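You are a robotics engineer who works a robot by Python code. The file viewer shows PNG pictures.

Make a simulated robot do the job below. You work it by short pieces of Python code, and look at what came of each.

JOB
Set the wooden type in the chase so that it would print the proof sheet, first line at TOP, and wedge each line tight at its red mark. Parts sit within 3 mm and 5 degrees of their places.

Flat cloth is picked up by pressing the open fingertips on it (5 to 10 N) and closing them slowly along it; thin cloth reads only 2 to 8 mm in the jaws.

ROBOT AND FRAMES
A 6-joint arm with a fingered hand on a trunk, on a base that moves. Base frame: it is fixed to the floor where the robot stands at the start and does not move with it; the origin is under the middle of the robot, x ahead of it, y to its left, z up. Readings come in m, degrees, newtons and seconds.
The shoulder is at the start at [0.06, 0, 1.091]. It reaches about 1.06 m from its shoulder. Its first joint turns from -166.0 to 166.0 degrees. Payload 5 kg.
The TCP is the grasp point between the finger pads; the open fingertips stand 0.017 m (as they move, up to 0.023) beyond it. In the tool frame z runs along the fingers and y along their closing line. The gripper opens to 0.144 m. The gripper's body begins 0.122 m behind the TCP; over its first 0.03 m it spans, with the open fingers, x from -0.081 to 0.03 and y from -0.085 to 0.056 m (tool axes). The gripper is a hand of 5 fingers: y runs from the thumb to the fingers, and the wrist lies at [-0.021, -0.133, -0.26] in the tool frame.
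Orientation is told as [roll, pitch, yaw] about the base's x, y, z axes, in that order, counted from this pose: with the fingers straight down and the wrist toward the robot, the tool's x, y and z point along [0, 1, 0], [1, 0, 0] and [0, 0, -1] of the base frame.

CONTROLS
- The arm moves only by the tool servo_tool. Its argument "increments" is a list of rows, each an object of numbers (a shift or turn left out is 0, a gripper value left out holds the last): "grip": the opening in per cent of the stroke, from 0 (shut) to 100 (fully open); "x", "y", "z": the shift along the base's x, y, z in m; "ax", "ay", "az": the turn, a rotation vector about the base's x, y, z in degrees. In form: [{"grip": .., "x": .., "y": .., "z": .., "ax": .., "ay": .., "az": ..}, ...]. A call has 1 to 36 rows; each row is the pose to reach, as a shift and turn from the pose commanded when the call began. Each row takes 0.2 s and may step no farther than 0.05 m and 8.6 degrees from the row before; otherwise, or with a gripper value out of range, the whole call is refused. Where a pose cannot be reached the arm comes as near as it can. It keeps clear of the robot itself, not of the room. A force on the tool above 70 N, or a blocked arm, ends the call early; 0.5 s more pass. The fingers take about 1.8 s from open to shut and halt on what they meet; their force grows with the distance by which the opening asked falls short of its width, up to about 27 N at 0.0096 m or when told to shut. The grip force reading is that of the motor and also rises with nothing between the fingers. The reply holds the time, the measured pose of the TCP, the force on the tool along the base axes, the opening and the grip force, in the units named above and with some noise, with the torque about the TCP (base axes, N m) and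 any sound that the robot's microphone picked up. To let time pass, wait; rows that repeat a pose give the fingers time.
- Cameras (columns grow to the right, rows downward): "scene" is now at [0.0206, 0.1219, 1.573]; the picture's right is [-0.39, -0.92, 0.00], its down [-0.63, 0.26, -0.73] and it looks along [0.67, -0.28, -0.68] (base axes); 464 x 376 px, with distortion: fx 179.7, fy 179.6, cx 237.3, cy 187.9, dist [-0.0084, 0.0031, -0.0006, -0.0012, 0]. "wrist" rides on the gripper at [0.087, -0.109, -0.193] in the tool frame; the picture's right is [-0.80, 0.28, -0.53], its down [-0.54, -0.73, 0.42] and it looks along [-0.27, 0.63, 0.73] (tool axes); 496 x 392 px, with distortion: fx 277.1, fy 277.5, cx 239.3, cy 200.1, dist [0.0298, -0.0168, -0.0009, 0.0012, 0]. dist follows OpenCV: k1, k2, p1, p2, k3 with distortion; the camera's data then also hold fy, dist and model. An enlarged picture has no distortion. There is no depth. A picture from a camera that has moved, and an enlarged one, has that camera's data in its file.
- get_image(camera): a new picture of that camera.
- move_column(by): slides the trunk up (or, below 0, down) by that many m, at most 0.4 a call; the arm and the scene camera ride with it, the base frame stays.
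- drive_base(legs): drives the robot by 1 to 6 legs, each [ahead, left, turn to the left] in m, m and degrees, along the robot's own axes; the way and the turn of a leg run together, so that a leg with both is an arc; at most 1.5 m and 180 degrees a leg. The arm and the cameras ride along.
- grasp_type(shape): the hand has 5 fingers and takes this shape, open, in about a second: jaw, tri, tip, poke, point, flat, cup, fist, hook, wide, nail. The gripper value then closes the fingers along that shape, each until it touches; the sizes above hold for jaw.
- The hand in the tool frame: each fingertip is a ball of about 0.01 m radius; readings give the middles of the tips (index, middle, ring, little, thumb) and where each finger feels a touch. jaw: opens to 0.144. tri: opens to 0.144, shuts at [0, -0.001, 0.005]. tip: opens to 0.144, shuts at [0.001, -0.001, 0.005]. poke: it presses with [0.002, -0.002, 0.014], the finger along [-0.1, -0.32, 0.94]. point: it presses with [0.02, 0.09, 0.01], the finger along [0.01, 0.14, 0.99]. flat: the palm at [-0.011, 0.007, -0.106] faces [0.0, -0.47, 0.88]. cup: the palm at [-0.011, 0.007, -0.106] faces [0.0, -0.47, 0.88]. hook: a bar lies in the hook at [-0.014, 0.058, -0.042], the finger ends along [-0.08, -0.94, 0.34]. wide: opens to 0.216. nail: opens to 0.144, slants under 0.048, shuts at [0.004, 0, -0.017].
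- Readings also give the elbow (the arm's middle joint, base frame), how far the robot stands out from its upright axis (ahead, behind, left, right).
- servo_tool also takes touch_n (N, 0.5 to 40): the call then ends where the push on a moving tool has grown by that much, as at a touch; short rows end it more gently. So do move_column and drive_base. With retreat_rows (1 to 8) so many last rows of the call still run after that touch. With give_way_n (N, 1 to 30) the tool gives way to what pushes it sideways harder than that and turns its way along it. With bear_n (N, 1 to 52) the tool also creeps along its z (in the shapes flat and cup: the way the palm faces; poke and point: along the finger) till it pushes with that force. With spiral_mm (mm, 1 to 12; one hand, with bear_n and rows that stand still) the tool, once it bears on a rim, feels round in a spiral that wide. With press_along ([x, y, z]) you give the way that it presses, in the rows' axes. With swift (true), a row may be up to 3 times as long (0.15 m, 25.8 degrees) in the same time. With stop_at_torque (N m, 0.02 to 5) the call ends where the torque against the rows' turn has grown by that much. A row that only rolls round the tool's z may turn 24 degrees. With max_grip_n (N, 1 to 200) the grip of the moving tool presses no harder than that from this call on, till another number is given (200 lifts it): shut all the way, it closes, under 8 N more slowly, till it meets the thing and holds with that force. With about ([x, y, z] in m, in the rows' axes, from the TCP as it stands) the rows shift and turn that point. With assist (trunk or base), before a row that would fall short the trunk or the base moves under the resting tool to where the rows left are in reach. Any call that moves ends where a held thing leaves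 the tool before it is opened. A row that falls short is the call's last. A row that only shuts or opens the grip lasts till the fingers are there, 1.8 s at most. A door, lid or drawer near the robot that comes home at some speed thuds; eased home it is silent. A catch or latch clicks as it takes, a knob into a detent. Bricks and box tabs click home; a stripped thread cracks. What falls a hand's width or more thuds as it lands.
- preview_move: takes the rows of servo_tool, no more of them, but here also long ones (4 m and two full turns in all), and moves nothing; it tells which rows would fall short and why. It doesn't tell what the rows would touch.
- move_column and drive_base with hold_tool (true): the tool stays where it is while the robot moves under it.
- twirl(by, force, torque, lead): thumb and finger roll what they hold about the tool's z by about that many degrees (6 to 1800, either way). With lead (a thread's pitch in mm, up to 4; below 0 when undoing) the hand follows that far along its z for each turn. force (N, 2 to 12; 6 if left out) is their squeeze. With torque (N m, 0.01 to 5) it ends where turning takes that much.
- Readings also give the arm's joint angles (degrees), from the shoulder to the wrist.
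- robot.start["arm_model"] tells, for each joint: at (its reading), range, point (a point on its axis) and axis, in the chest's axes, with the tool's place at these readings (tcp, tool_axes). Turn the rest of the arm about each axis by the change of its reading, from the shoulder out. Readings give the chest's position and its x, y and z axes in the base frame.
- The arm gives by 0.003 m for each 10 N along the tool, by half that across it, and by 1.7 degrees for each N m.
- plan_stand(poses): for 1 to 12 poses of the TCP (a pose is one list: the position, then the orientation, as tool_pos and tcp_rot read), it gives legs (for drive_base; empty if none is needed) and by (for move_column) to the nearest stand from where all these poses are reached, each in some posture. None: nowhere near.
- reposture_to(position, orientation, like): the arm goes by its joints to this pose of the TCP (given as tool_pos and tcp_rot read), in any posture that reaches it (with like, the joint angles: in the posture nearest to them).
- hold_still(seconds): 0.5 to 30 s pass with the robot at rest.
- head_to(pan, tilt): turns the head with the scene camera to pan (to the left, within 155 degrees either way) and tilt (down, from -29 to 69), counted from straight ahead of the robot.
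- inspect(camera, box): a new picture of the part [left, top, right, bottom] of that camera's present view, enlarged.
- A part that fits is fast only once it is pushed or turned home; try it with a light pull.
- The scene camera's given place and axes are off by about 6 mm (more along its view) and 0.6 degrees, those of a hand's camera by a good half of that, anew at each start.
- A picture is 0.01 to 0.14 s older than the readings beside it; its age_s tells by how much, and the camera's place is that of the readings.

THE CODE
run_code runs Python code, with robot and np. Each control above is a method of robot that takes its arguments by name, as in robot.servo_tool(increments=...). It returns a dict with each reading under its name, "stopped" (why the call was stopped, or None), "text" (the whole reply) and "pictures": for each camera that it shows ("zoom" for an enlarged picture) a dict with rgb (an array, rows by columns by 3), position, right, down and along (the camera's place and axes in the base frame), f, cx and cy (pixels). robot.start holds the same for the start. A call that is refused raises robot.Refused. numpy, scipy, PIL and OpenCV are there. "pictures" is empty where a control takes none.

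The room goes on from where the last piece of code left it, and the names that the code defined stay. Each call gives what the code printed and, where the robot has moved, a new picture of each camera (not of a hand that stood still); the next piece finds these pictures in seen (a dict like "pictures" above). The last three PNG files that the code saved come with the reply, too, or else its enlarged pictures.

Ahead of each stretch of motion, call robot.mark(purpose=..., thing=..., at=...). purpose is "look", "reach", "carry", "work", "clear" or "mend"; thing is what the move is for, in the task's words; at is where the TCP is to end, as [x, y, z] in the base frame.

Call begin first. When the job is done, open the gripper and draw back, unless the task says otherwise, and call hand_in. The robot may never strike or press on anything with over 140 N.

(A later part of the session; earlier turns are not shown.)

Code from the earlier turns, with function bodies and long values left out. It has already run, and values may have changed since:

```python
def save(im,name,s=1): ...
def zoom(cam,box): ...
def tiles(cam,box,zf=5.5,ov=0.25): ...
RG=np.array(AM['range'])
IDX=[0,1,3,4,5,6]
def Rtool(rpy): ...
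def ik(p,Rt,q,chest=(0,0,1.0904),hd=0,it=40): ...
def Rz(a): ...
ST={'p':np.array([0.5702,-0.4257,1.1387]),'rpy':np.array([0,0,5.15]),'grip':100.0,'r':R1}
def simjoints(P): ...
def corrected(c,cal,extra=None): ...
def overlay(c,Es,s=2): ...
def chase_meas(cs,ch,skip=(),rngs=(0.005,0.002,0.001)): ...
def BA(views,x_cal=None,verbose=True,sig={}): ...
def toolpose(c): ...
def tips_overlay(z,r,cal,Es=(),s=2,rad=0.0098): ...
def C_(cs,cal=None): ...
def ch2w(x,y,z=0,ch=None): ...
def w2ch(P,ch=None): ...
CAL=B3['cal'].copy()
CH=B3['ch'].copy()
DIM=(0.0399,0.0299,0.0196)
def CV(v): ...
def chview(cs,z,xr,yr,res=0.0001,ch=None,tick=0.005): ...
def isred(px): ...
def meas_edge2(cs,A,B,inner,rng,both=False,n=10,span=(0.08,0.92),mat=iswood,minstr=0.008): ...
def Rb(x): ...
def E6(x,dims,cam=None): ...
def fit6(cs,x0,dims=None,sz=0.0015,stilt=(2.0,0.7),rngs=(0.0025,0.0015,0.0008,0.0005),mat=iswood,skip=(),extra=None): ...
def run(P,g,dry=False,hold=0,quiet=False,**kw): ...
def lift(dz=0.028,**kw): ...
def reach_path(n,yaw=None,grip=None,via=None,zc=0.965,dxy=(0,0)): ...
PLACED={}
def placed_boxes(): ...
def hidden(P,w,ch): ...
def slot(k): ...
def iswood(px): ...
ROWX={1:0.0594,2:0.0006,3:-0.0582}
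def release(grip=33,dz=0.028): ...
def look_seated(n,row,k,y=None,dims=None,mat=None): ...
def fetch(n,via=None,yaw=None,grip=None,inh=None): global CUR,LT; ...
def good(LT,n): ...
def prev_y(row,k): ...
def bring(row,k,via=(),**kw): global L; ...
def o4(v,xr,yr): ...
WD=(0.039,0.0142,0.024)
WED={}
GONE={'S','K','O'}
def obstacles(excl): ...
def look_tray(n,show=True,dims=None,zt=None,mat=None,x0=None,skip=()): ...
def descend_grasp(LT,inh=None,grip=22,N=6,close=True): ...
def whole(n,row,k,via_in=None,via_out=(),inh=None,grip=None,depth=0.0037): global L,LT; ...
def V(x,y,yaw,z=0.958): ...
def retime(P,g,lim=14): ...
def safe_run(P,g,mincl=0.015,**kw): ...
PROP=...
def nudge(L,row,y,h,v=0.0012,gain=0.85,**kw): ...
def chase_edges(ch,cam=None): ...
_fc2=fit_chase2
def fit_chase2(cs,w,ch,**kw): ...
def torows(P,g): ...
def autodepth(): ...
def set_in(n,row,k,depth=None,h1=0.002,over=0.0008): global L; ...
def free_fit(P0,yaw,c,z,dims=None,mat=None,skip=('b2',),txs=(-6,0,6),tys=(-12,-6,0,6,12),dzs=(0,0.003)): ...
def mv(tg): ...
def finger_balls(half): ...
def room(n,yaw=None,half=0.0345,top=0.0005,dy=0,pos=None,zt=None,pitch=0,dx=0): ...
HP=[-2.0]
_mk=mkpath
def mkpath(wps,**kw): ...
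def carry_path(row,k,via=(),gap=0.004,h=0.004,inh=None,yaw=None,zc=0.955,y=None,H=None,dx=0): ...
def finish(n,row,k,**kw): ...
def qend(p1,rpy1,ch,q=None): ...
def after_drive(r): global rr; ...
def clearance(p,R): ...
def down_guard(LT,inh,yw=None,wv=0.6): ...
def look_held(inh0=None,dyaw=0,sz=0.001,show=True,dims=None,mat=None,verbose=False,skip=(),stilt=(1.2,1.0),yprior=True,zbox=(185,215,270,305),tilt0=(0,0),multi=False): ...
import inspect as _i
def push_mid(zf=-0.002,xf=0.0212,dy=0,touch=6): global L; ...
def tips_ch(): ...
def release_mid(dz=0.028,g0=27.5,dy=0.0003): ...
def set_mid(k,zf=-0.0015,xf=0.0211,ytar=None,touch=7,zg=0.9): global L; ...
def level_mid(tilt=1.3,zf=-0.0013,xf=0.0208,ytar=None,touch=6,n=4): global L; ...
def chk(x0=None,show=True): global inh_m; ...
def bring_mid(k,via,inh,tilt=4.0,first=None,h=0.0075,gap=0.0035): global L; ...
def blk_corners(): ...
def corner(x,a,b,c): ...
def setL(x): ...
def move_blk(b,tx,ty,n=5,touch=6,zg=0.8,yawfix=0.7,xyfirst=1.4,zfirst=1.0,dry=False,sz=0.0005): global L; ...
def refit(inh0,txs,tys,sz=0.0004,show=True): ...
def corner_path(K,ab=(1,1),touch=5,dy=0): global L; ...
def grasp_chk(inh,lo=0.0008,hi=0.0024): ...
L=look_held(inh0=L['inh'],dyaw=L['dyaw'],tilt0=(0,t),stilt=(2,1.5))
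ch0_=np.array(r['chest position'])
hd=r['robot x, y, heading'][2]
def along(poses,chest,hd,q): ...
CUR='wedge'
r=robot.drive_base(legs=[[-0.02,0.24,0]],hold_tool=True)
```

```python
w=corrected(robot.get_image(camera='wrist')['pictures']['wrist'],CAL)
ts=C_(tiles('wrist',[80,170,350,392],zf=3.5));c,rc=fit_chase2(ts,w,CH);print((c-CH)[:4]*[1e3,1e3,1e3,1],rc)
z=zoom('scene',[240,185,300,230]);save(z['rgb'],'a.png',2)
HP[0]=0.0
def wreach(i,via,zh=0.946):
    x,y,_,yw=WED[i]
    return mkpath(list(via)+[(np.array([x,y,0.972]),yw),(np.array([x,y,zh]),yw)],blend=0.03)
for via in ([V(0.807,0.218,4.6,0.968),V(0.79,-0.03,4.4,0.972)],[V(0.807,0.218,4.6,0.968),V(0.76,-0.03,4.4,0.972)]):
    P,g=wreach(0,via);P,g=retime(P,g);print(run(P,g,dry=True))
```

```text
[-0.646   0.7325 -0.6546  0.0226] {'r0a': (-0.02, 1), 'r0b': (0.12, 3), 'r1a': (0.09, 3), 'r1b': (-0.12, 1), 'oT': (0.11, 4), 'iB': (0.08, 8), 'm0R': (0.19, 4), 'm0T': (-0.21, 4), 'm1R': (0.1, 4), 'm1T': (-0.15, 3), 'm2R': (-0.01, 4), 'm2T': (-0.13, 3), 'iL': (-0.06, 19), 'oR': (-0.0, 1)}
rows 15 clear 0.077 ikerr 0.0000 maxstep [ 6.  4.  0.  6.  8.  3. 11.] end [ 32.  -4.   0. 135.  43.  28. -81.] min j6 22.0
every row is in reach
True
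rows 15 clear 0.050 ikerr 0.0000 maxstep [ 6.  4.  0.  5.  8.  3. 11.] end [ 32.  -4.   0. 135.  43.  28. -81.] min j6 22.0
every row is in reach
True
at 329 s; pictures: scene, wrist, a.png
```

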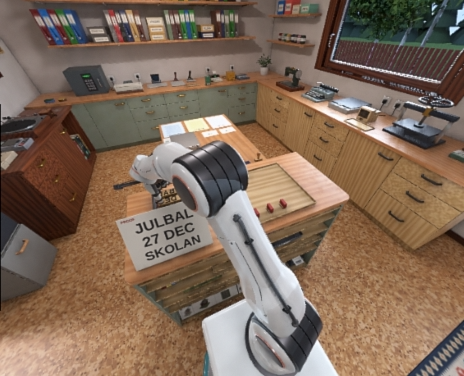

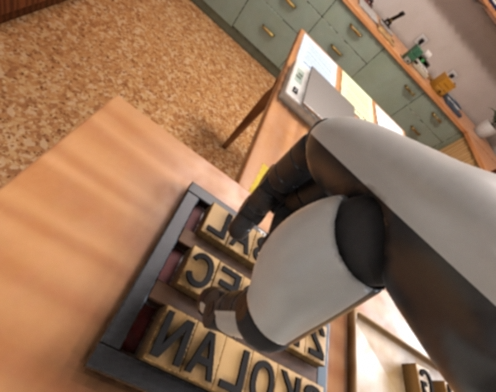

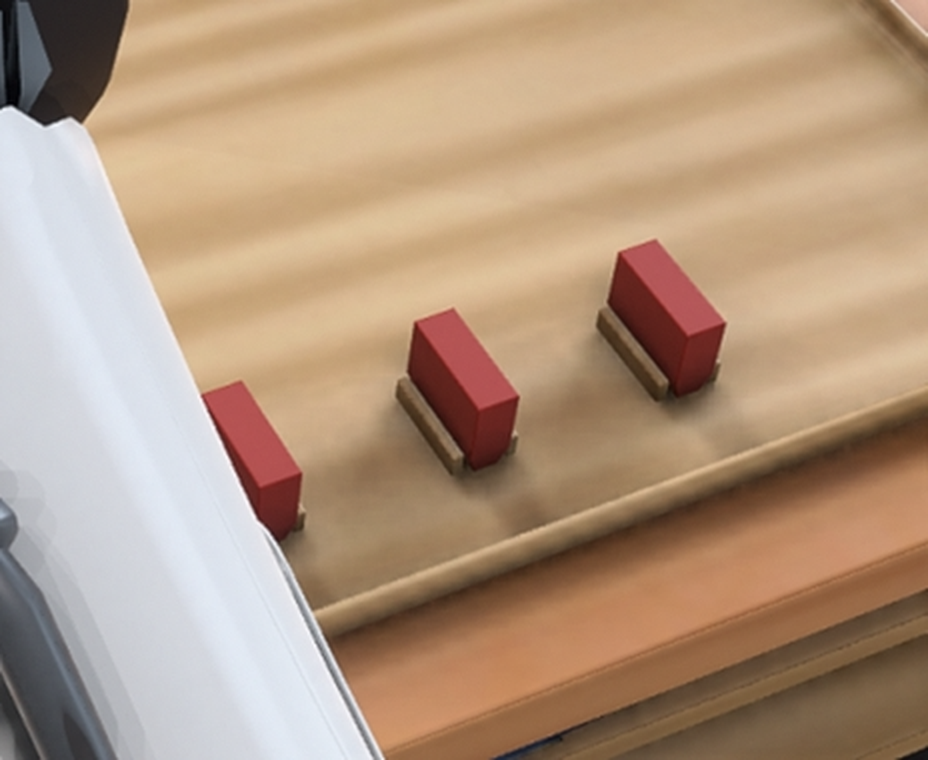

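```python
via=[V(0.807,0.218,4.6,0.968),V(0.77,-0.03,4.4,0.972)]
P,g=wreach(0,via);safe_run(P,g)
SKW=('b0','b1','b2','b3')
LT=look_tray('w0',dims=WD,zt=0.918,mat=isred,x0=WED[0],skip=SKW)
save(LT['z']['rgb'],'b.png',2)
```

```text
rows 15 clear 0.059 ik 0.0000 maxstep 11 end [ 32.  -4.   0. 135.  43.  28. -81.]
t=333.5 pos [0.5926, -0.1967, 0.9444] rot [-0.2, 0.3, 4.1] F [-0.3, 0.0, -0.2] w 0.0484 ff 0.1 idx [0.0001, 0.0341, 0.0057] th [-0.0007, -0.0346, 0.0043] stop=None
w0 d(mm) [-0.6  0.7  0.5] in tool [-2.   0.1 27.9] dyaw 0.91 camTCP-cmd [-0.7  2.7  0.4] {'t0': (0.02, 12), 'v0': (0.07, 6), 't1': (-0.02, 11), 't2': (-0.36, 4), 't3': (0.33, 12), 'v3': (0.07, 6)}
at 333 s; pictures: scene, wrist, c.png, b.png
```

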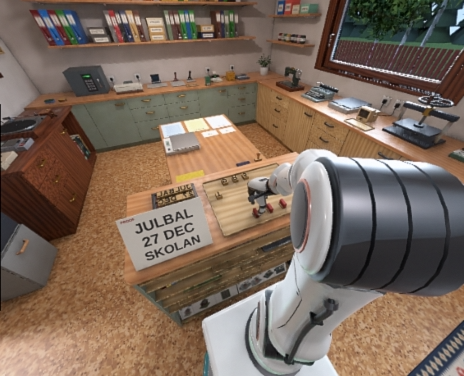

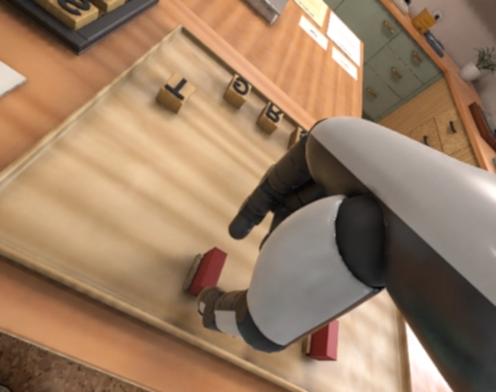

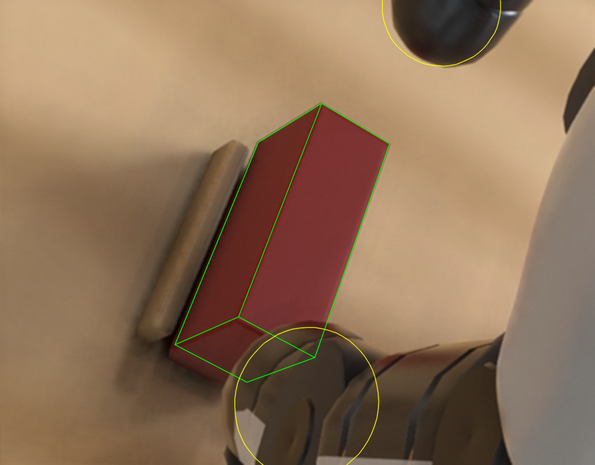

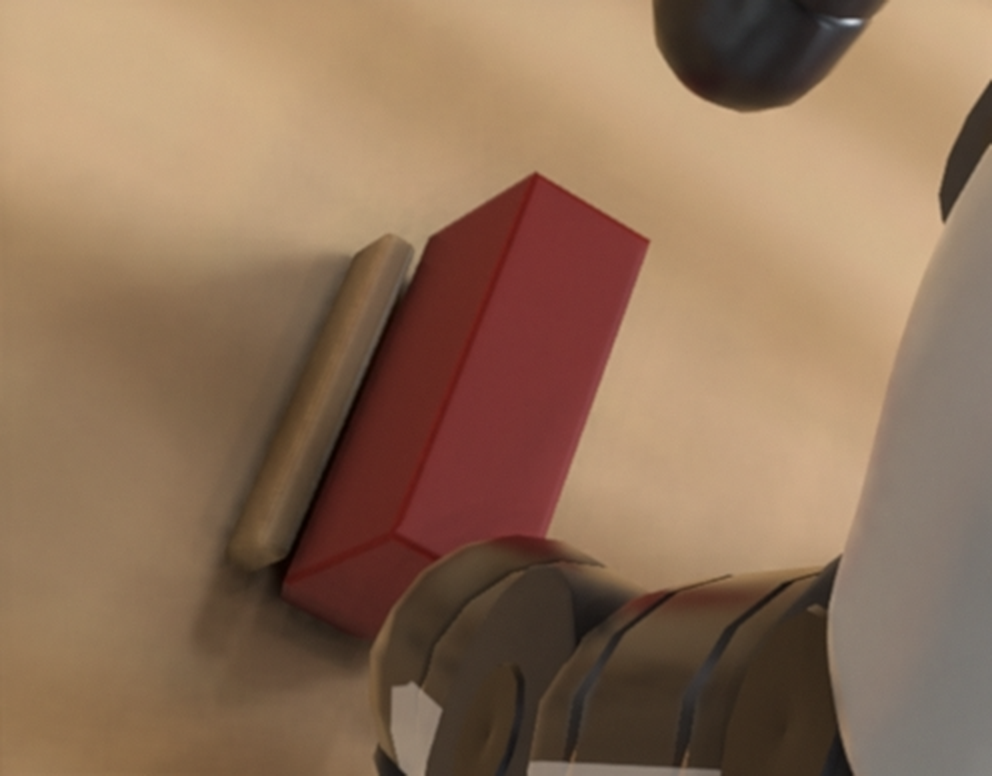

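```python
WD=(0.039,0.0143,0.024)
def chkw(x0=None,show=True):
    z=zoom('wrist',(185,215,270,305));pt,Rt=toolpose(z)
    x,rs=fit6(C_([z]),LT['x'] if x0 is None else x0,sz=0.0007,stilt=(0.7,0.5),dims=WD,mat=isred,skip=SKW,rngs=(0.003,0.002,0.001,0.0005));m=Rt.T@(x[:3]-pt)
    print('in tool',(m*1e3).round(1),x[3:].round(1),'TCP z - top %.1f %.1f'%((pt[2]-0.918)*1e3,(ST['r']['tool_pos'][2]-0.918)*1e3),rs)
    if show: save(tips_overlay(z,ST['r'],CAL,[E6(x,WD,z['position'])]),'a.png',0.7)
    return m
def grasp_w(inh,N=8):
    r=descend_grasp(LT,inh=inh,close=False);m=chkw()
    if abs(r['contact_force'][2])<2.5 and abs(m[2]-inh[2])<0.0017 and abs(m[1]-inh[1])<0.003 and abs(m[0]-inh[0])<0.0016:
        P,g=mkpath([(ST['p'],ST['rpy'])],grip=20);r=run(P,g,hold=1,max_grip_n=N);print(r.get('touch'));return chkw()
m=grasp_w(np.array([-0.0007,-0.0008,-0.0005]))
```

```text
down at [ 0.5927 -0.2007  0.9176] F [0.1, 0.5, -0.2]
in tool [ 0.8 -1.1  0.2] [ 5.1  0.  -0.3] TCP z - top 1.0 0.4 {'t0': (-0.02, 12), 'v0': (0.01, 6), 't1': (0.02, 12), 't2': (-0.23, 12), 'v2': (-0.44, 4), 't3': (0.39, 12), 'v3': (-0.21, 5)}
t=336.4 pos [0.5939, -0.2012, 0.9186] rot [-0.2, 0.3, 5.0] F [-0.2, 0.2, 0.8] w 0.0351 ff 8.5 idx [0.0014, 0.0269, 0.0062] th [0.0002, -0.0287, 0.0045] stop=None
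[[0.0006, 0.0195, 0.0053], None, None, None, [0.0, -0.022, 0.0039]]
in tool [ 0.9 -0.2  0.6] [ 5.8  0.2 -0.1] TCP z - top 1.1 0.6 {'t0': (-0.01, 9), 'v0': (0.03, 6), 't1': (-0.01, 12), 't2': (-0.23, 3), 't3': (0.34, 12), 'v3': (-0.46, 1)}
at 336 s; pictures: scene, wrist, a.png
```

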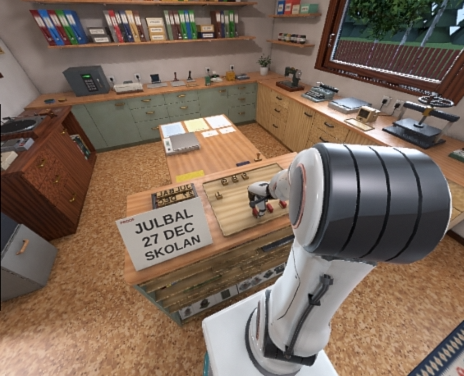

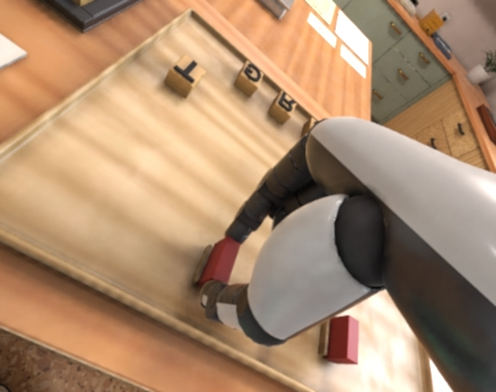

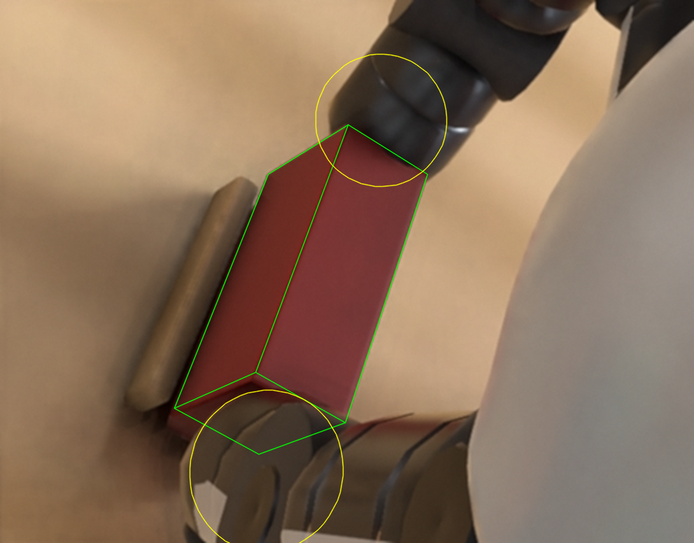

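```python
WH=0.0295
def look_w(inh0,dyaw=0,tilt0=(0,0),sz=0.0007,skip=SKW,stilt=(3,1.2)):
    global L
    L=look_held(inh0=inh0,dyaw=dyaw,tilt0=tilt0,dims=WD,mat=isred,skip=skip,sz=sz,stilt=stilt,verbose=False,yprior=False)
    x=L['x'];L['top']=w2ch(x[:3],L['c']);L['b']=w2ch(x[:3]-Rb(x)@[0,0,WH],L['c']);print('  top',(L['top']*1e3).round(1),'foot',(L['b']*1e3).round(1));tips_ch();return L
def bring_w(row,inh,via,dyaw=0,y=0.0930,h=0.005):
    assert ST['r']['grip_width']>0.032 and ST['r']['finger_force']>4
    yaw=CH[3]-dyaw;T=ch2w(ROWX[row]-0.0003,y,h+WH)-Rtool([0,HP[0],yaw])@inh;p=ST['p'];zc=0.972
    P,g=mkpath([(np.array([p[0],p[1],zc]),ST['rpy'].copy())]+list(via)+[(np.array([T[0],T[1],zc]),yaw),(T,yaw)],blend=0.022)
    robot.mark(purpose='carry',thing=CUR,at=(T-[0,0,h+0.0097]).round(4).tolist())
    safe_run(P,g);return look_w(inh,dyaw)
GONE.add('w0')
L=bring_w(1,np.array([0.0008,-0.0005,0.0005]),[V(0.79,-0.03,4.4,0.975)],dyaw=0.4)
```

```text
rows 18 clear 0.078 ik 0.0000 maxstep 10 end [-22.  42.   0.  73. -36.  38.  31.]
t=341.2 pos [0.8646, 0.2537, 0.9327] rot [-0.1, 0.2, 4.1] F [-0.1, -0.1, -0.8] w 0.0352 ff 8.0 idx [0.0004, 0.027, 0.0058] th [0.0009, -0.0293, 0.0034] stop=None
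chase d [-0.8  0.5 -0.2] -0.00 n 23 maxres 0.42 | tool [ 1.1 -0.2  0.5] ym -1.8 tilt [1.4 0.1] yaw in hand -1.47
  bottom [60.12 93.3  12.93] far [79.6 12.9] near [40.6 13. ] yaw -1.77 q 41 {}
  top [60.2 92.7 36.9] foot [60.1 93.4  7.4]
index [87.3 91.8 31.5] d to row1 edge 52.5 thumb [31.1 92.6 34.1] d to row3 edge 73.4
at 341 s; pictures: scene, wrist, a.png
```

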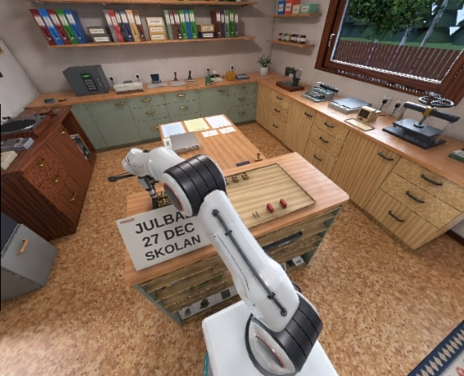

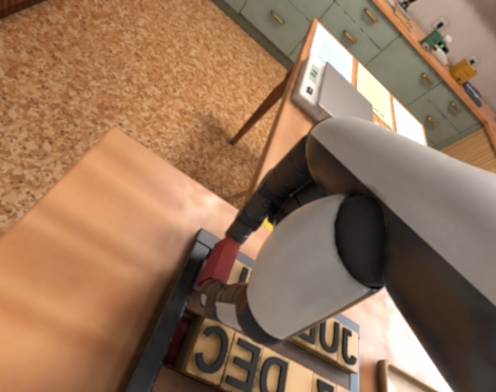

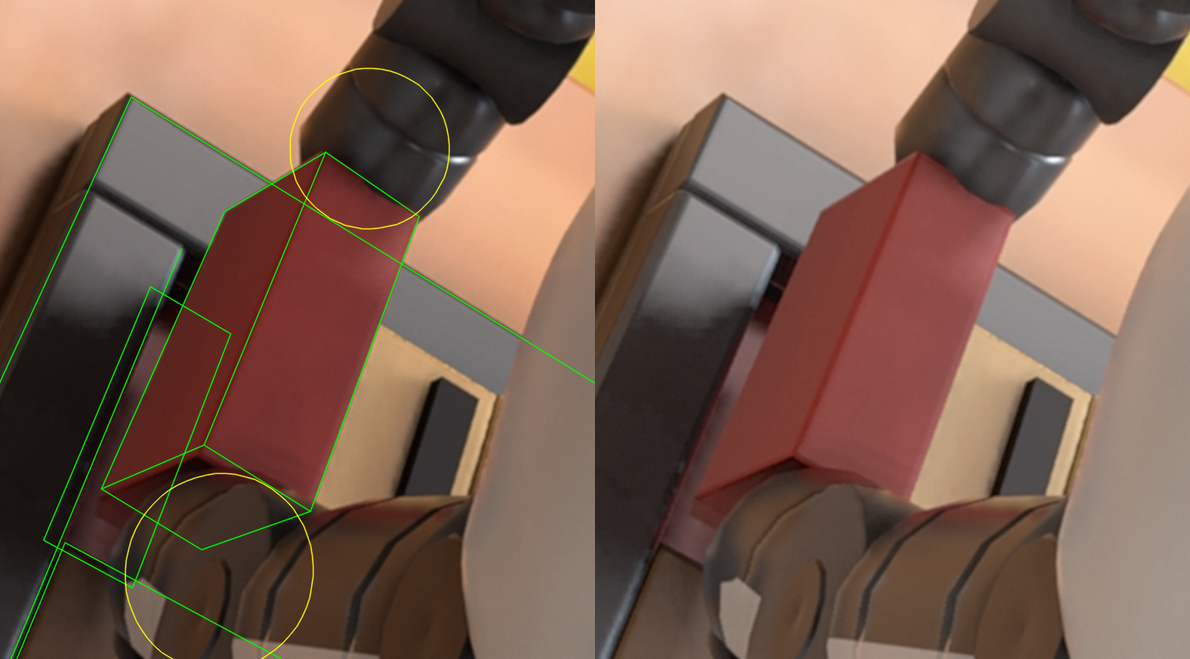

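```python
for Ln in (0.039,0.0395,0.040):
  for Wd in (0.0143,0.0148):
    x0=L['x'].copy();x0[0]-=(Ln-0.039)/2
    x,rs=fit6(C_([L['z']]),x0,sz=0.0005,stilt=(3,1.2),dims=(Ln,Wd,0.024),mat=isred,skip=('b0','b1','b2'),rngs=(0.002,0.0015,0.001,0.0006))
    print(Ln,Wd,(w2ch(x[:3],L['c'])*1e3).round(1),(x[3:]-[L['c'][3],0,0]).round(1),rs)
for Ln in (0.039,0.0395,0.040):
    x,rs=fit6(C_([LT['z']]),LT['x'],sz=0.0005,stilt=(1,0.3),dims=(Ln,0.0143,0.024),mat=isred,skip=('b0','b1','b2'),rngs=(0.002,0.0015,0.001,0.0006));print(Ln,x.round(4),rs)
z=zoom('wrist',(170,215,255,345));save((255*(z['rgb']/255.)**0.6).astype(np.uint8),'b.png',2)
```

```text
0.039 0.0143 [60.2 92.7 36.9] [-1.7  1.2  0.2] {'t0': (0.22, 12), 'v0': (0.04, 6), 't1': (0.01, 12), 't2': (-0.35, 3), 't3': (0.29, 12), 'b3': (0.0, 12), 'v3': (-0.65, 1)}
0.039 0.0148 [59.9 93.  36.9] [-1.7 -0.2 -0. ] {'t0': (-0.02, 12), 'v0': (0.01, 6), 't1': (0.03, 12), 't2': (-0.16, 3), 't3': (0.06, 12), 'b3': (0.02, 12), 'v3': (-0.48, 1)}
0.0395 0.0143 [59.9 92.7 36.9] [-1.6  1.2  0. ] {'t0': (0.19, 12), 'v0': (0.05, 6), 't1': (0.01, 12), 't2': (-0.09, 3), 't3': (0.29, 12), 'b3': (-0.01, 12), 'v3': (-0.35, 6)}
0.0395 0.0148 [59.7 93.  36.9] [-1.7 -0.3 -0. ] {'t0': (-0.03, 12), 'v0': (0.01, 6), 't1': (0.03, 12), 't2': (-0.15, 4), 't3': (0.06, 12), 'b3': (0.01, 12), 'v3': (-0.35, 5)}
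0.04 0.0143 [59.7 92.7 36.9] [-1.7  1.2  0.2] {'t0': (0.22, 12), 'v0': (0.05, 6), 't1': (0.02, 12), 't2': (0.11, 3), 't3': (0.28, 12), 'b3': (-0.01, 12), 'v3': (-0.06, 6)}
0.04 0.0148 [59.5 93.  36.8] [-1.7 -0.2  0. ] {'t0': (-0.01, 12), 'v0': (0.01, 6), 't1': (0.03, 12), 't2': (0.07, 3), 't3': (0.06, 12), 'b3': (0.01, 12), 'v3': (-0.09, 6)}
0.039 [ 0.5913 -0.1986  0.9186  4.72    0.5409 -0.0172] {'t0': (-0.0, 12), 'v0': (0.01, 6), 't1': (-0.01, 11), 't2': (-0.36, 4), 't3': (0.37, 12), 'b3': (-0.02, 11), 'v3': (-0.11, 6)}
0.0395 [ 0.5911 -0.1987  0.9185  4.6408  0.5751  0.0335] {'t0': (0.01, 12), 'v0': (0.01, 6), 't1': (-0.01, 11), 't2': (0.08, 4), 't3': (0.37, 12), 'b3': (-0.03, 11), 'v3': (0.19, 6)}
0.04 [ 0.5908 -0.1987  0.9185  4.5938  0.6834  0.0189] {'t0': (0.0, 12), 'v0': (0.0, 6), 't1': (-0.02, 11), 't2': (0.58, 4), 't3': (0.35, 12), 'b3': (-0.7, 11), 'v3': (0.51, 5)}
at 341 s; pictures: b.png
```

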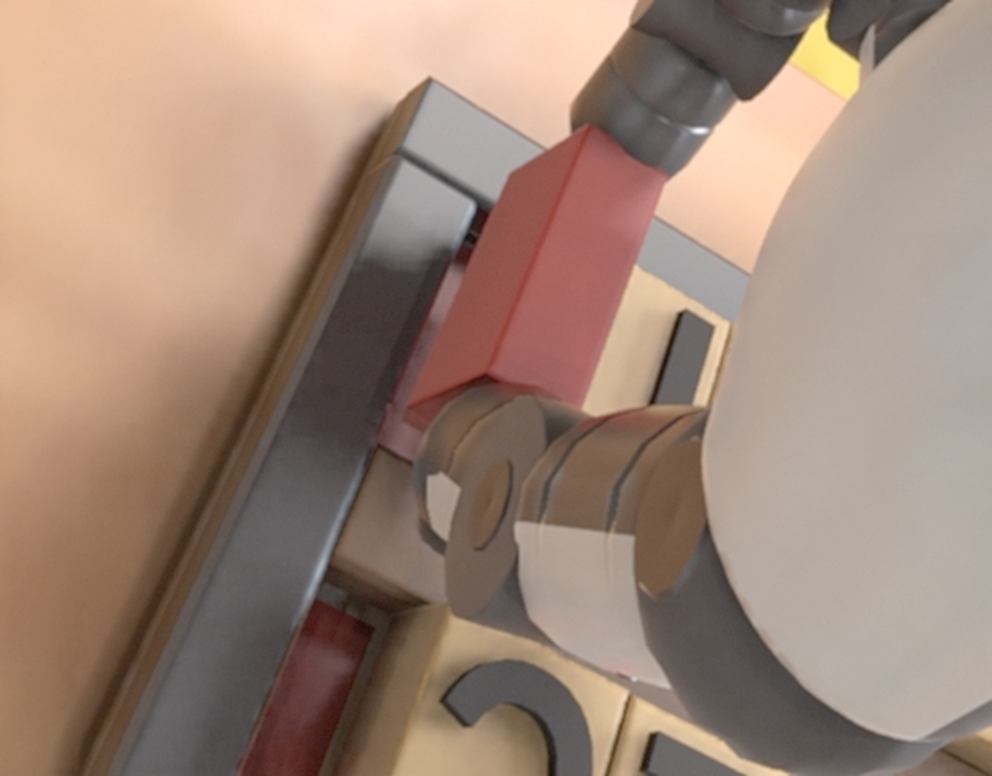

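```python
WD=(0.0398,0.0148,0.024);SKW=('b0','b1','b2')
def fit_chase2(cs,w,ch,**kw):
    cy=w2ch(w['position'],ch)[1];sk=['m1B','m0B','m2B','r0L','r1L']
    if cy>0.10: sk+=['oL','m0L','m1L','m2L']
    else: sk+=['iL']
    if cy>-0.08: sk+=['iR']
    else: sk+=['oR']
    if CUR=='wedge': sk+=[k for k in ['m0T','m0R','m1T','m1R','m2T','m2R'] if k[1] in MSK]
    return _fc2(cs,w,ch,skip=sk,**kw)
MSK='0'
print({k:(w2ch(v[0])*1e3).round(1).tolist() for k,v in chase_edges(CH).items() if k[0]=='m' and k[2]=='T'})
def look_w(inh0,dyaw=0,tilt0=(0,0),sz=0.0007,skip=None,stilt=(3,1.2)):
    global L
    L=look_held(inh0=inh0,dyaw=dyaw,tilt0=tilt0,dims=WD,mat=isred,skip=SKW if skip is None else skip,sz=sz,stilt=stilt,verbose=False,yprior=False)
    x=L['x'];L['top']=w2ch(x[:3],L['c']);L['b']=w2ch(x[:3]-Rb(x)@[0,0,WH],L['c']);print('  top',(L['top']*1e3).round(1),'foot',(L['b']*1e3).round(1));return L
def move_w(b,tx=None,ty=None,n=5,touch=6,zg=0.8,yawfix=0.9,xyfirst=1.4,zfirst=1.0,skip=None,lin=False):
    R=Rz(CH[3]);p=ST['p'].copy();rp=ST['rpy'].copy();piv=ch2w(*L['b'],L['c']);arm=L['pt']-piv
    tx=L['x'][4] if tx is None else tx;ty=L['x'][5] if ty is None else ty
    off=0.5*(np.array(ST['r']['tool_pos'])+L['pt'])-p;d=np.array(b)-L['b'];dr=np.array([tx-L['x'][4],ty-L['x'][5],-L['yaw']*yawfix]);Ps=[]
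    for s in (np.arange(1,n+1)/n if lin else 0.5-0.5*np.cos(np.pi*np.arange(1,n+1)/n)):
        s2=min(1,xyfirst*s);s3=min(1,zfirst*s);o=rp+dr*s2;Rr=Rtool(o)@Rtool(rp).T
        Ps.append(np.r_[p+Rr@arm-arm+R@(d*[s2,s2,s3])+[0,0,zg*min(0,off[2])*s],o])
    print('offset',(off*1e3).round(1),'d',(d*1e3).round(1),dr.round(1))
    r=run(np.array(Ps),np.full(n,ST['grip']),**({'touch_n':touch} if touch else {}));HP[0]=float(ST['rpy'][1]);print(r.get('touch'),'arm offset',((np.array(r['tool_pos'])-ST['p'])*1e3).round(1))
    return look_w(L['inh'],L['dyaw'],tilt0=(tx,ty),skip=skip)
L=look_w(L['inh']-[0,0.0005,0],L['dyaw'])
```

```text
{'m0T': [77.1, 84.8, -9.2], 'm1T': [18.2, 84.8, -9.2], 'm2T': [-40.6, 84.8, -9.2]}
chase d [-0.9  0.7  0.3] -0.04 n 22 maxres 0.31 | tool [ 1.4 -0.9  0.6] ym -1.8 tilt [-0.3 -0.2] yaw in hand -1.29
  bottom [59.58 92.82 12.37] far [79.5 12.4] near [39.7 12.3] yaw -1.56 q 63 {}
  top [59.5 92.9 36.4] foot [59.6 92.8  6.9]
at 341 s; pictures: a.png
```

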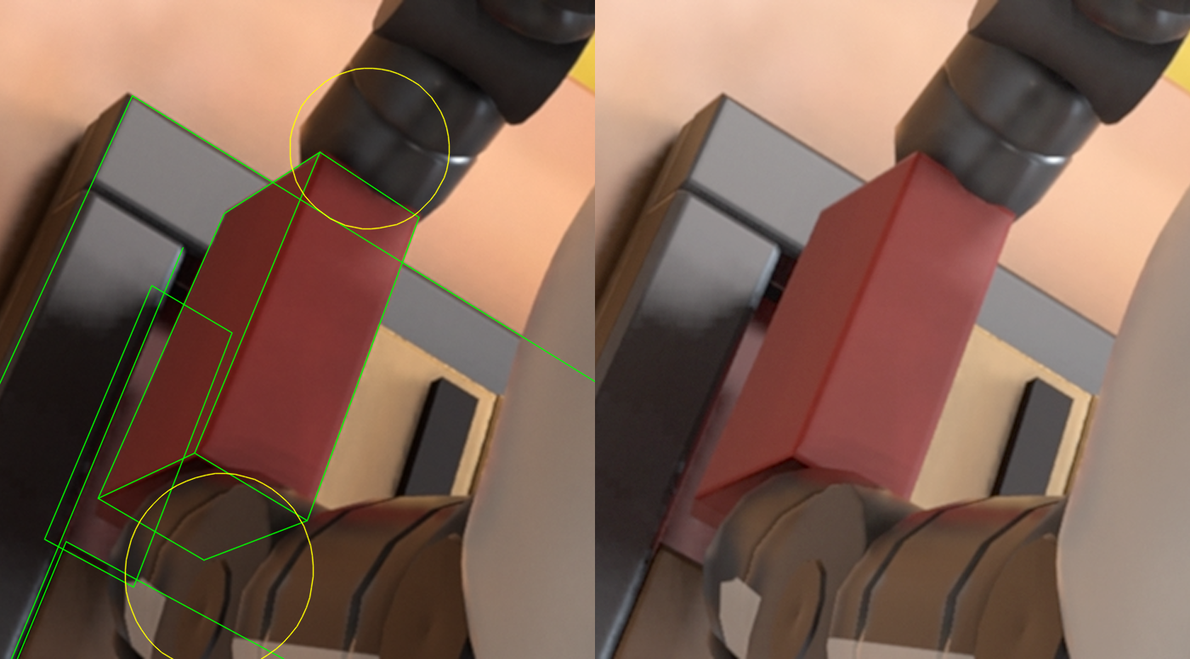

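```python
L=move_w([0.0591,0.0920,0.0012],tx=0,ty=0,n=4,touch=5)
```

```text
offset [ 0.2 -0.5  1.7] d [-0.5 -0.8 -5.7] [0.3 0.2 1.4]
t=342.6 pos [0.8648, 0.253, 0.9261] rot [0.1, 0.5, 5.3] F [0.0, -0.1, -0.3] w 0.0366 ff 8.1 idx [0.0004, 0.027, 0.0058] th [0.0009, -0.0293, 0.0034] stop=None
[[0.0002, 0.0196, 0.0064], None, None, None, [0.0008, -0.0191, 0.0044]] arm offset [ 0.9 -0.7  0.3]
chase d [-1.  -0.6 -0.4] 0.07 n 18 maxres 0.14 | tool [ 1.  -0.7  0.6] ym -1.8 tilt [0.2 0.5] yaw in hand -0.53
  bottom [58.21 93.54  6.2 ] far [78.1  6. ] near [38.3  6.4] yaw 0.31 q 62 {}
  top [58.4 93.4 30.2] foot [58.2 93.6  0.7]
at 343 s; pictures: scene, wrist, a.png
```

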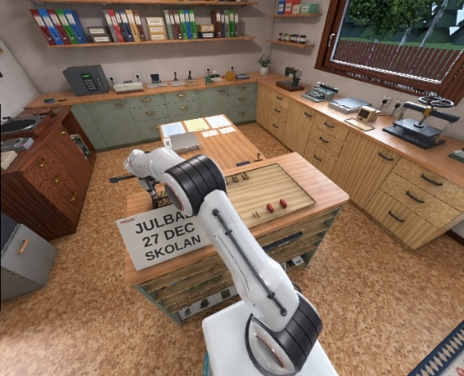

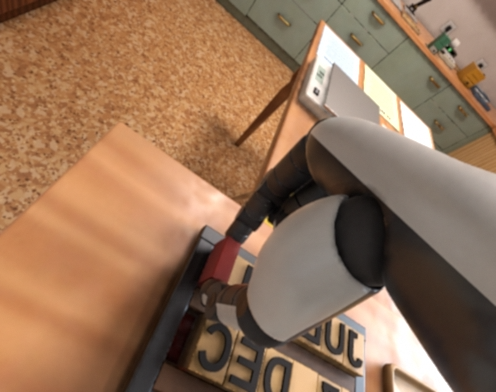

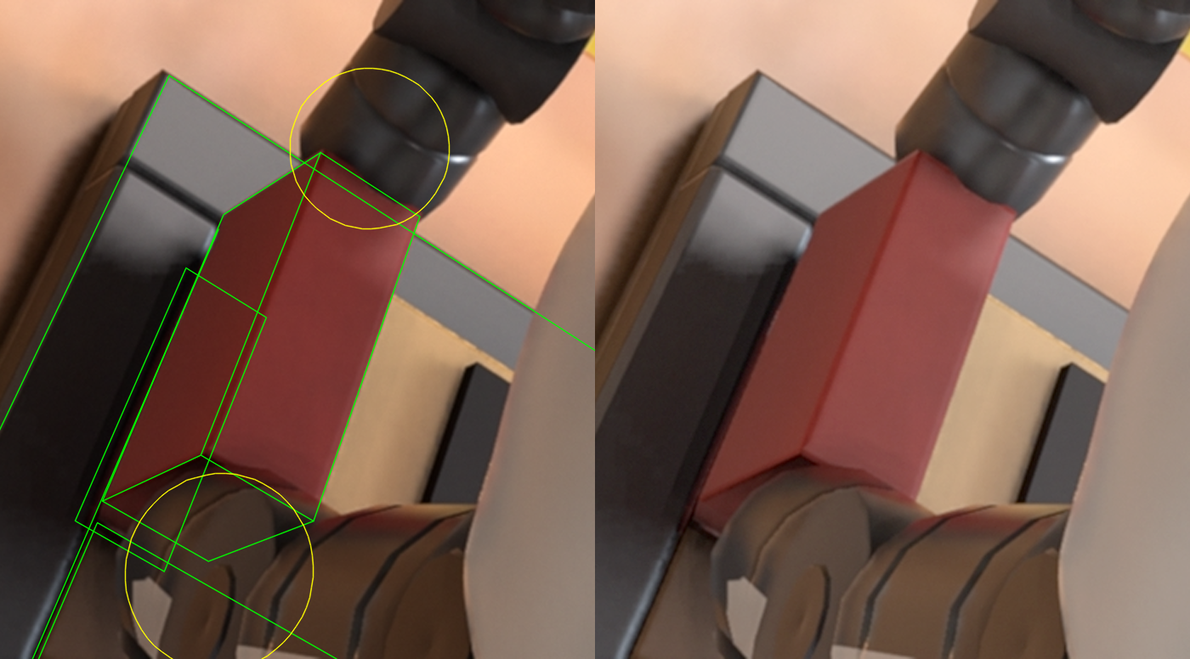

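```python
R=Rz(CH[3]);p=ST['p'].copy();o=list(ST['rpy'])
K=[(0.0007,-0.0010,0.0003),(0.0010,-0.0017,0.0002),(0.0010,-0.0018,-0.0010),(0.0010,-0.0019,-0.0025),(0.0010,-0.0020,-0.004)]
r=run(np.array([np.r_[p+R@np.array(k),o] for k in K]),np.full(len(K),ST['grip']),touch_n=4);print(r.get('touch'))
L=look_w(L['inh'],L['dyaw'],tilt0=tuple(L['x'][4:]))
```

```text
t=344.0 pos [0.8645, 0.2503, 0.9217] rot [0.1, 0.5, 5.3] F [1.6, 0.9, -0.4] w 0.0366 ff 7.8 idx [0.0004, 0.027, 0.0058] th [0.0009, -0.0293, 0.0034] stop=None
[[0.0, 0.0201, 0.0065], None, None, None, [0.0008, -0.0202, 0.0038]]
chase d [-1.  -1.2 -0.4] 0.07 n 18 maxres 0.19 | tool [ 1.  -0.5  0.6] ym -1.8 tilt [0.9 0.5] yaw in hand -0.68
  bottom [58.83 91.    1.  ] far [78.7  0.8] near [38.9  1.2] yaw 0.12 q 57 {'t2': (0.4, 4)}
  top [59.  90.6 25. ] foot [58.8 91.1 -4.5]
at 344 s; pictures: scene, wrist, a.png
```

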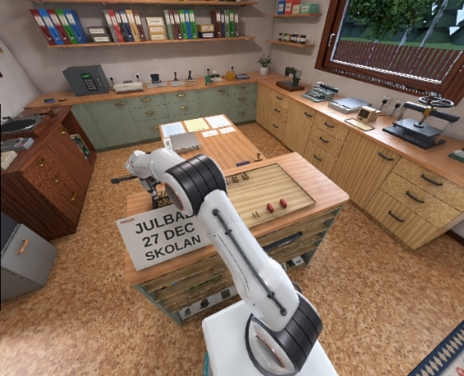

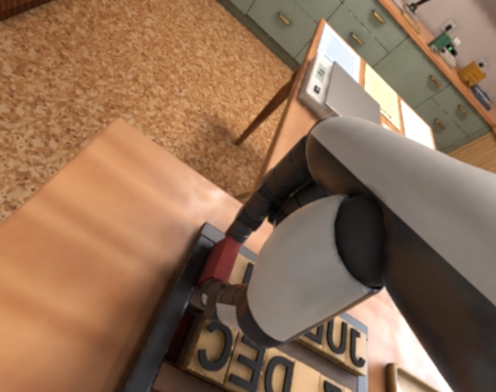

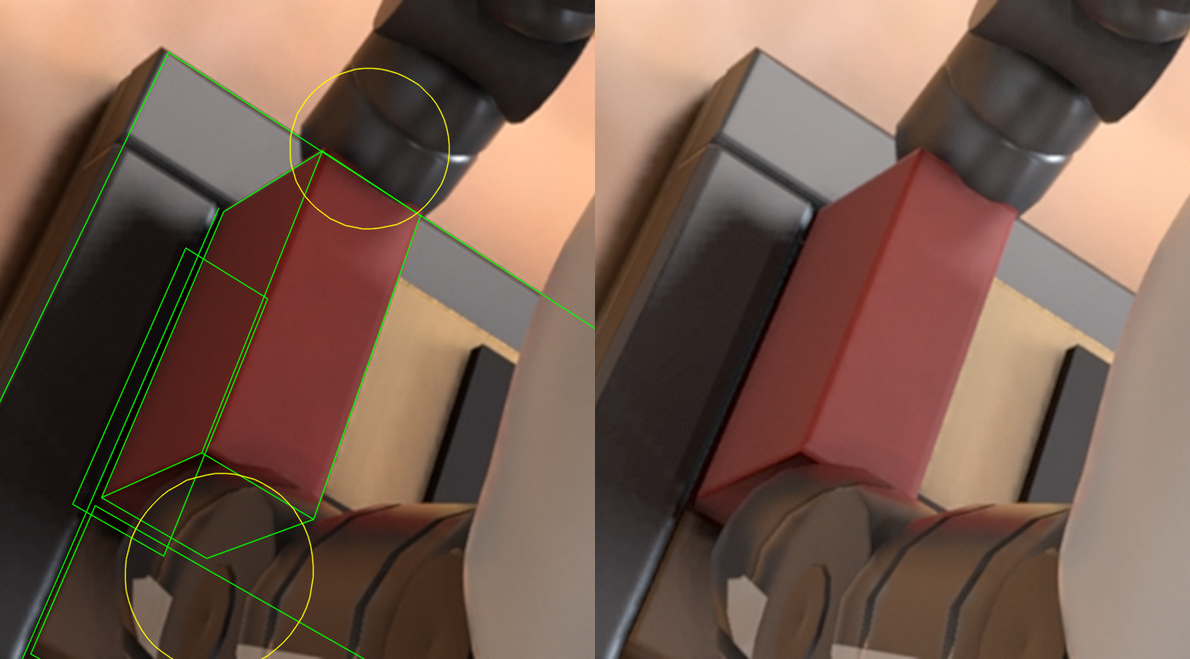

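```python
robot.mark(purpose='work',thing=CUR,at=(ST['p']-[0,0,0.0055]).round(4).tolist())
R=Rz(CH[3]);p=ST['p'].copy();o=list(ST['rpy'])
K=[(0.0002,0.0001,-0.0015),(0.0003,0.0002,-0.003),(0.0003,0.0002,-0.0045),(0.0003,0.0002,-0.006),(0.0003,0.0002,-0.0072),(0.0003,0.0002,-0.0082)]
r=run(np.array([np.r_[p+R@np.array(k),o] for k in K]),np.full(len(K),ST['grip']),touch_n=10);print(r.get('touch'));print(r['text'][:600])
L=look_w(L['inh'],L['dyaw'],tilt0=tuple(L['x'][4:]),skip=('b0','b1','b2','b3'),sz=0.001)
```

```text
t=345.4 pos [0.8654, 0.2514, 0.916] rot [0.1, 0.4, 5.3] F [-2.0, -2.5, 3.5] w 0.0371 ff 7.8 idx [0.0004, 0.027, 0.0058] th [0.0009, -0.029, 0.003] stop=None
[[0.0002, 0.0188, 0.006], None, None, None, [0.0005, -0.0198, 0.0033]]
time: 345.4
tool_pos: [0.8654, 0.2514, 0.916]
tcp_rot: [0.1, 0.4, 5.3]
contact_force: [-2.0, -2.5, 3.5]
wrist_torque: [-0.03, -0.01, 0.0]
grip_width: 0.0371
finger_force: 7.8
shape: tip
fingertips: [[0.0004, 0.027, 0.0058], [-0.0119, -0.002, -0.0839], [-0.0352, -0.0062, -0.0932], [-0.0525, -0.0077, -0.0999], [0.0009, -0.029, 0.003]]
touch: [[0.0002, 0.0188, 0.006], -, -, -, [0.0005, -0.0198, 0.0033]]
joint angles: [-21.4, 42.5, 0.0, 73.9, -33.7, 36.1, 29.3]
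elbow: [0.3908, 0.0457, 1.3264]
joints allow a turn about the tool's z of: [60.0, -10.0]
trunk travel left (down, up): [-0.5, 0.09]
robot 
chase d [-0.1 -0.7 -0.4] 0.07 n 17 maxres 0.14 | tool [0.4 0.2 0.6] ym -1.7 tilt [-0.1  0.7] yaw in hand -1.08
  bottom [60.57 90.56 -3.27] far [80.5 -3.5] near [40.7 -3. ] yaw -0.27 q 47 {'v3': (0.39, 1)}
  top [60.8 90.6 20.7] foot [60.5 90.6 -8.8]
at 345 s; pictures: scene, wrist, a.png
```

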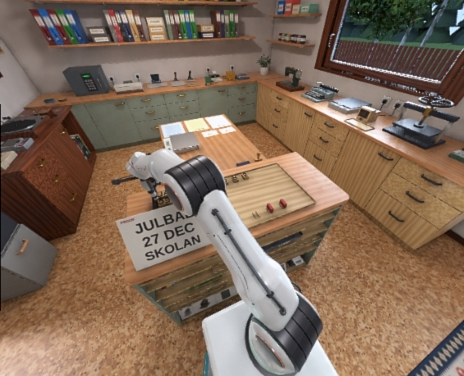

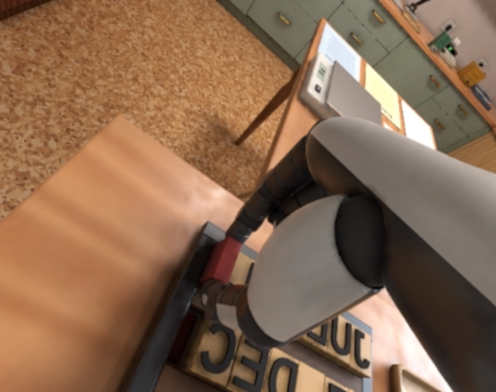

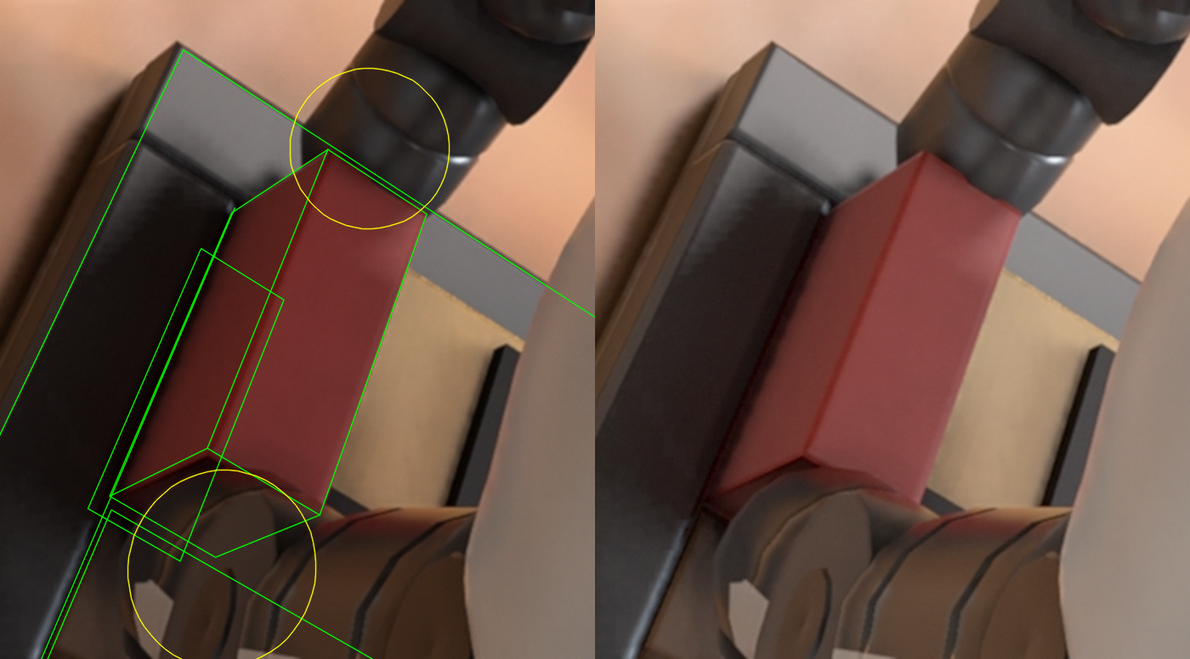

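```python
p=ST['p'].copy();o=list(ST['rpy'])
K=[(-0.0002,-0.0003,-0.0012),(-0.0004,-0.0005,-0.0024),(-0.0004,-0.0005,-0.0035),(-0.0004,-0.0005,-0.0042),(-0.0004,-0.0005,-0.0042)]
r=run(np.array([np.r_[p+R@np.array(k),o] for k in K]),np.full(len(K),ST['grip']),touch_n=14);print(r.get('touch'));print(r['text'][:400],[l for l in r['text'].split('\n') if 'sound' in l or 'heard' in l])
L=look_w(L['inh']-[0,0.0007,0.0005],L['dyaw'],tilt0=(0,0),skip=('b0','b1','b2','b3'),sz=0.001)
```

```text
t=346.8 pos [0.8661, 0.251, 0.9119] rot [0.0, 0.4, 5.3] F [-2.2, 0.3, 5.9] w 0.0372 ff 8.1 idx [0.0003, 0.0254, 0.0042] th [0.0011, -0.0296, 0.003] stop=None
[[0.0006, 0.0197, 0.0066], None, None, None, [-0.0001, -0.0215, 0.003]]
time: 346.8
tool_pos: [0.8661, 0.251, 0.9119]
tcp_rot: [0.0, 0.4, 5.3]
contact_force: [-2.2, 0.3, 5.9]
wrist_torque: [-0.02, 0.0, 0.01]
grip_width: 0.0372
finger_force: 8.1
shape: tip
fingertips: [[0.0003, 0.0254, 0.0042], [-0.0119, -0.002, -0.0839], [-0.0352, -0.0062, -0.0932], [-0.0525, -0.0077, -0.0999], [0.0011, -0.0296, 0.003]]
touch: [[0.0006, 0.0197, 0.0066], -, -, -, [-0.0001, -0.0215, 0.0 []
chase d [-0.5 -0.1 -0.3] 0.03 n 16 maxres 0.11 | tool [-1.5  2.2 -0. ] ym -2.8 tilt [0.5 0. ] yaw in hand -0.57
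  bottom [63.48 88.03 -8.07] far [83.4 -8.1] near [43.6 -8.1] yaw 0.37 q 30 {'v2': (-0.59, 1), 't3': (0.43, 12), 'v3': (0.32, 1)}
  top [63.5 87.8 15.9] foot [ 63.5  88.1 -13.6]
at 347 s; pictures: scene, wrist, a.png
```

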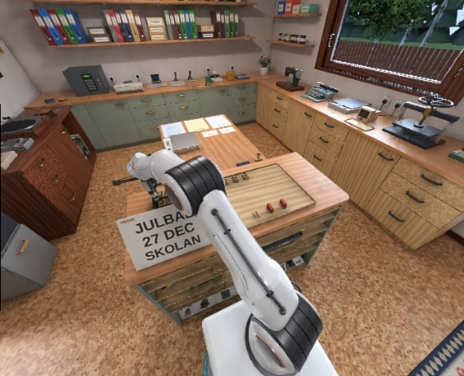

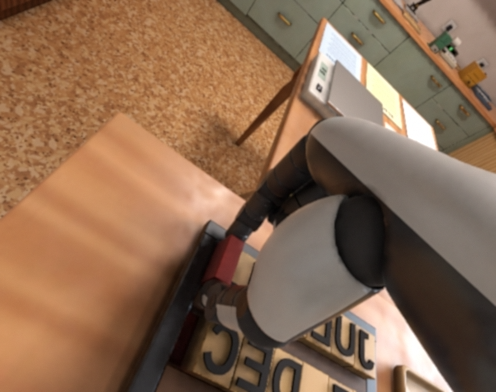

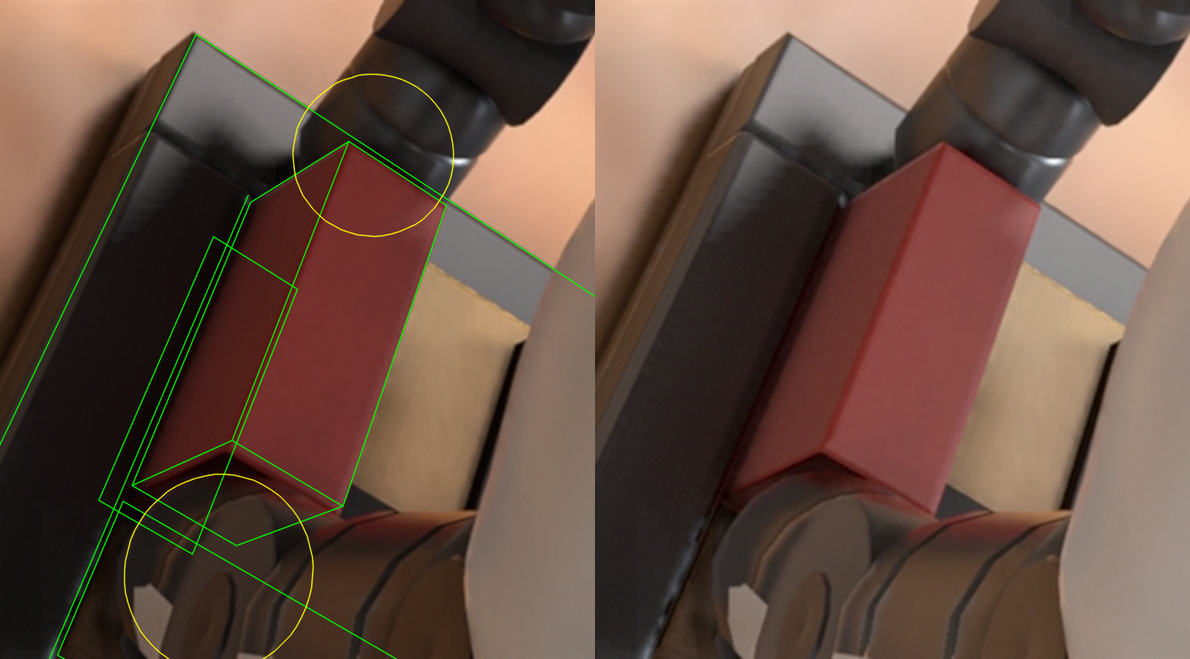

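```python
def wedge_h(row,z=None,c=None,show=True,h0=(0.019,0.021,0.023)):
    z=L['z'] if z is None else z;c=L['c'] if c is None else c;out=[]
    for h in h0:
        P0=ch2w(ROWX[row]-0.0003,0.0908,h,c)
        x,rs=fit6(C_([z]),[*P0,c[3],0,0],sz=0.01,stilt=(0.7,0.5),dims=WD,mat=isred,skip=('b0','b1','b2','b3'),rngs=(0.002,0.0012,0.0008,0.0005),
                  extra=lambda y:[(w2ch(y[:3],c)[0]-ROWX[row]+0.0003)/0.0004,(w2ch(y[:3],c)[1]-0.0908)/0.0004])
        out.append((sum(v[1] for v in rs.values() if abs(v[0])<0.3),x,rs));print((w2ch(x[:3],c)*1e3).round(1),(x[3:]-[c[3],0,0]).round(1),rs)
    x=max(out,key=lambda o:o[0])[1]
    if show: save(overlay(corrected(z,CAL),[E6(x,WD,z['position']),chase_edges(c)]),'b.png')
    return x
x=wedge_h(1);print('in tool',(L['Rt'].T@(x[:3]-L['pt'])*1e3).round(1))
```

```text
[59.2 90.8 22.4] [-0.1 -0.3  0.1] {'t0': (-0.03, 12), 'v0': (-0.13, 6), 't1': (0.08, 12), 't2': (0.02, 11), 't3': (0.07, 11), 'v3': (-0.33, 6)}
[59.2 90.8 22.4] [-0.1 -0.3  0.1] {'t0': (-0.03, 12), 'v0': (-0.13, 6), 't1': (0.08, 12), 't2': (0.02, 11), 't3': (0.07, 11), 'v3': (-0.33, 6)}
[59.2 90.8 22.4] [-0.1 -0.3  0.1] {'t0': (-0.03, 12), 'v0': (-0.13, 6), 't1': (0.08, 12), 't2': (0.02, 11), 't3': (0.07, 11), 'v3': (-0.33, 6)}
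in tool [ 1.5 -2.1 -6.5]
at 347 s; pictures: b.png
```

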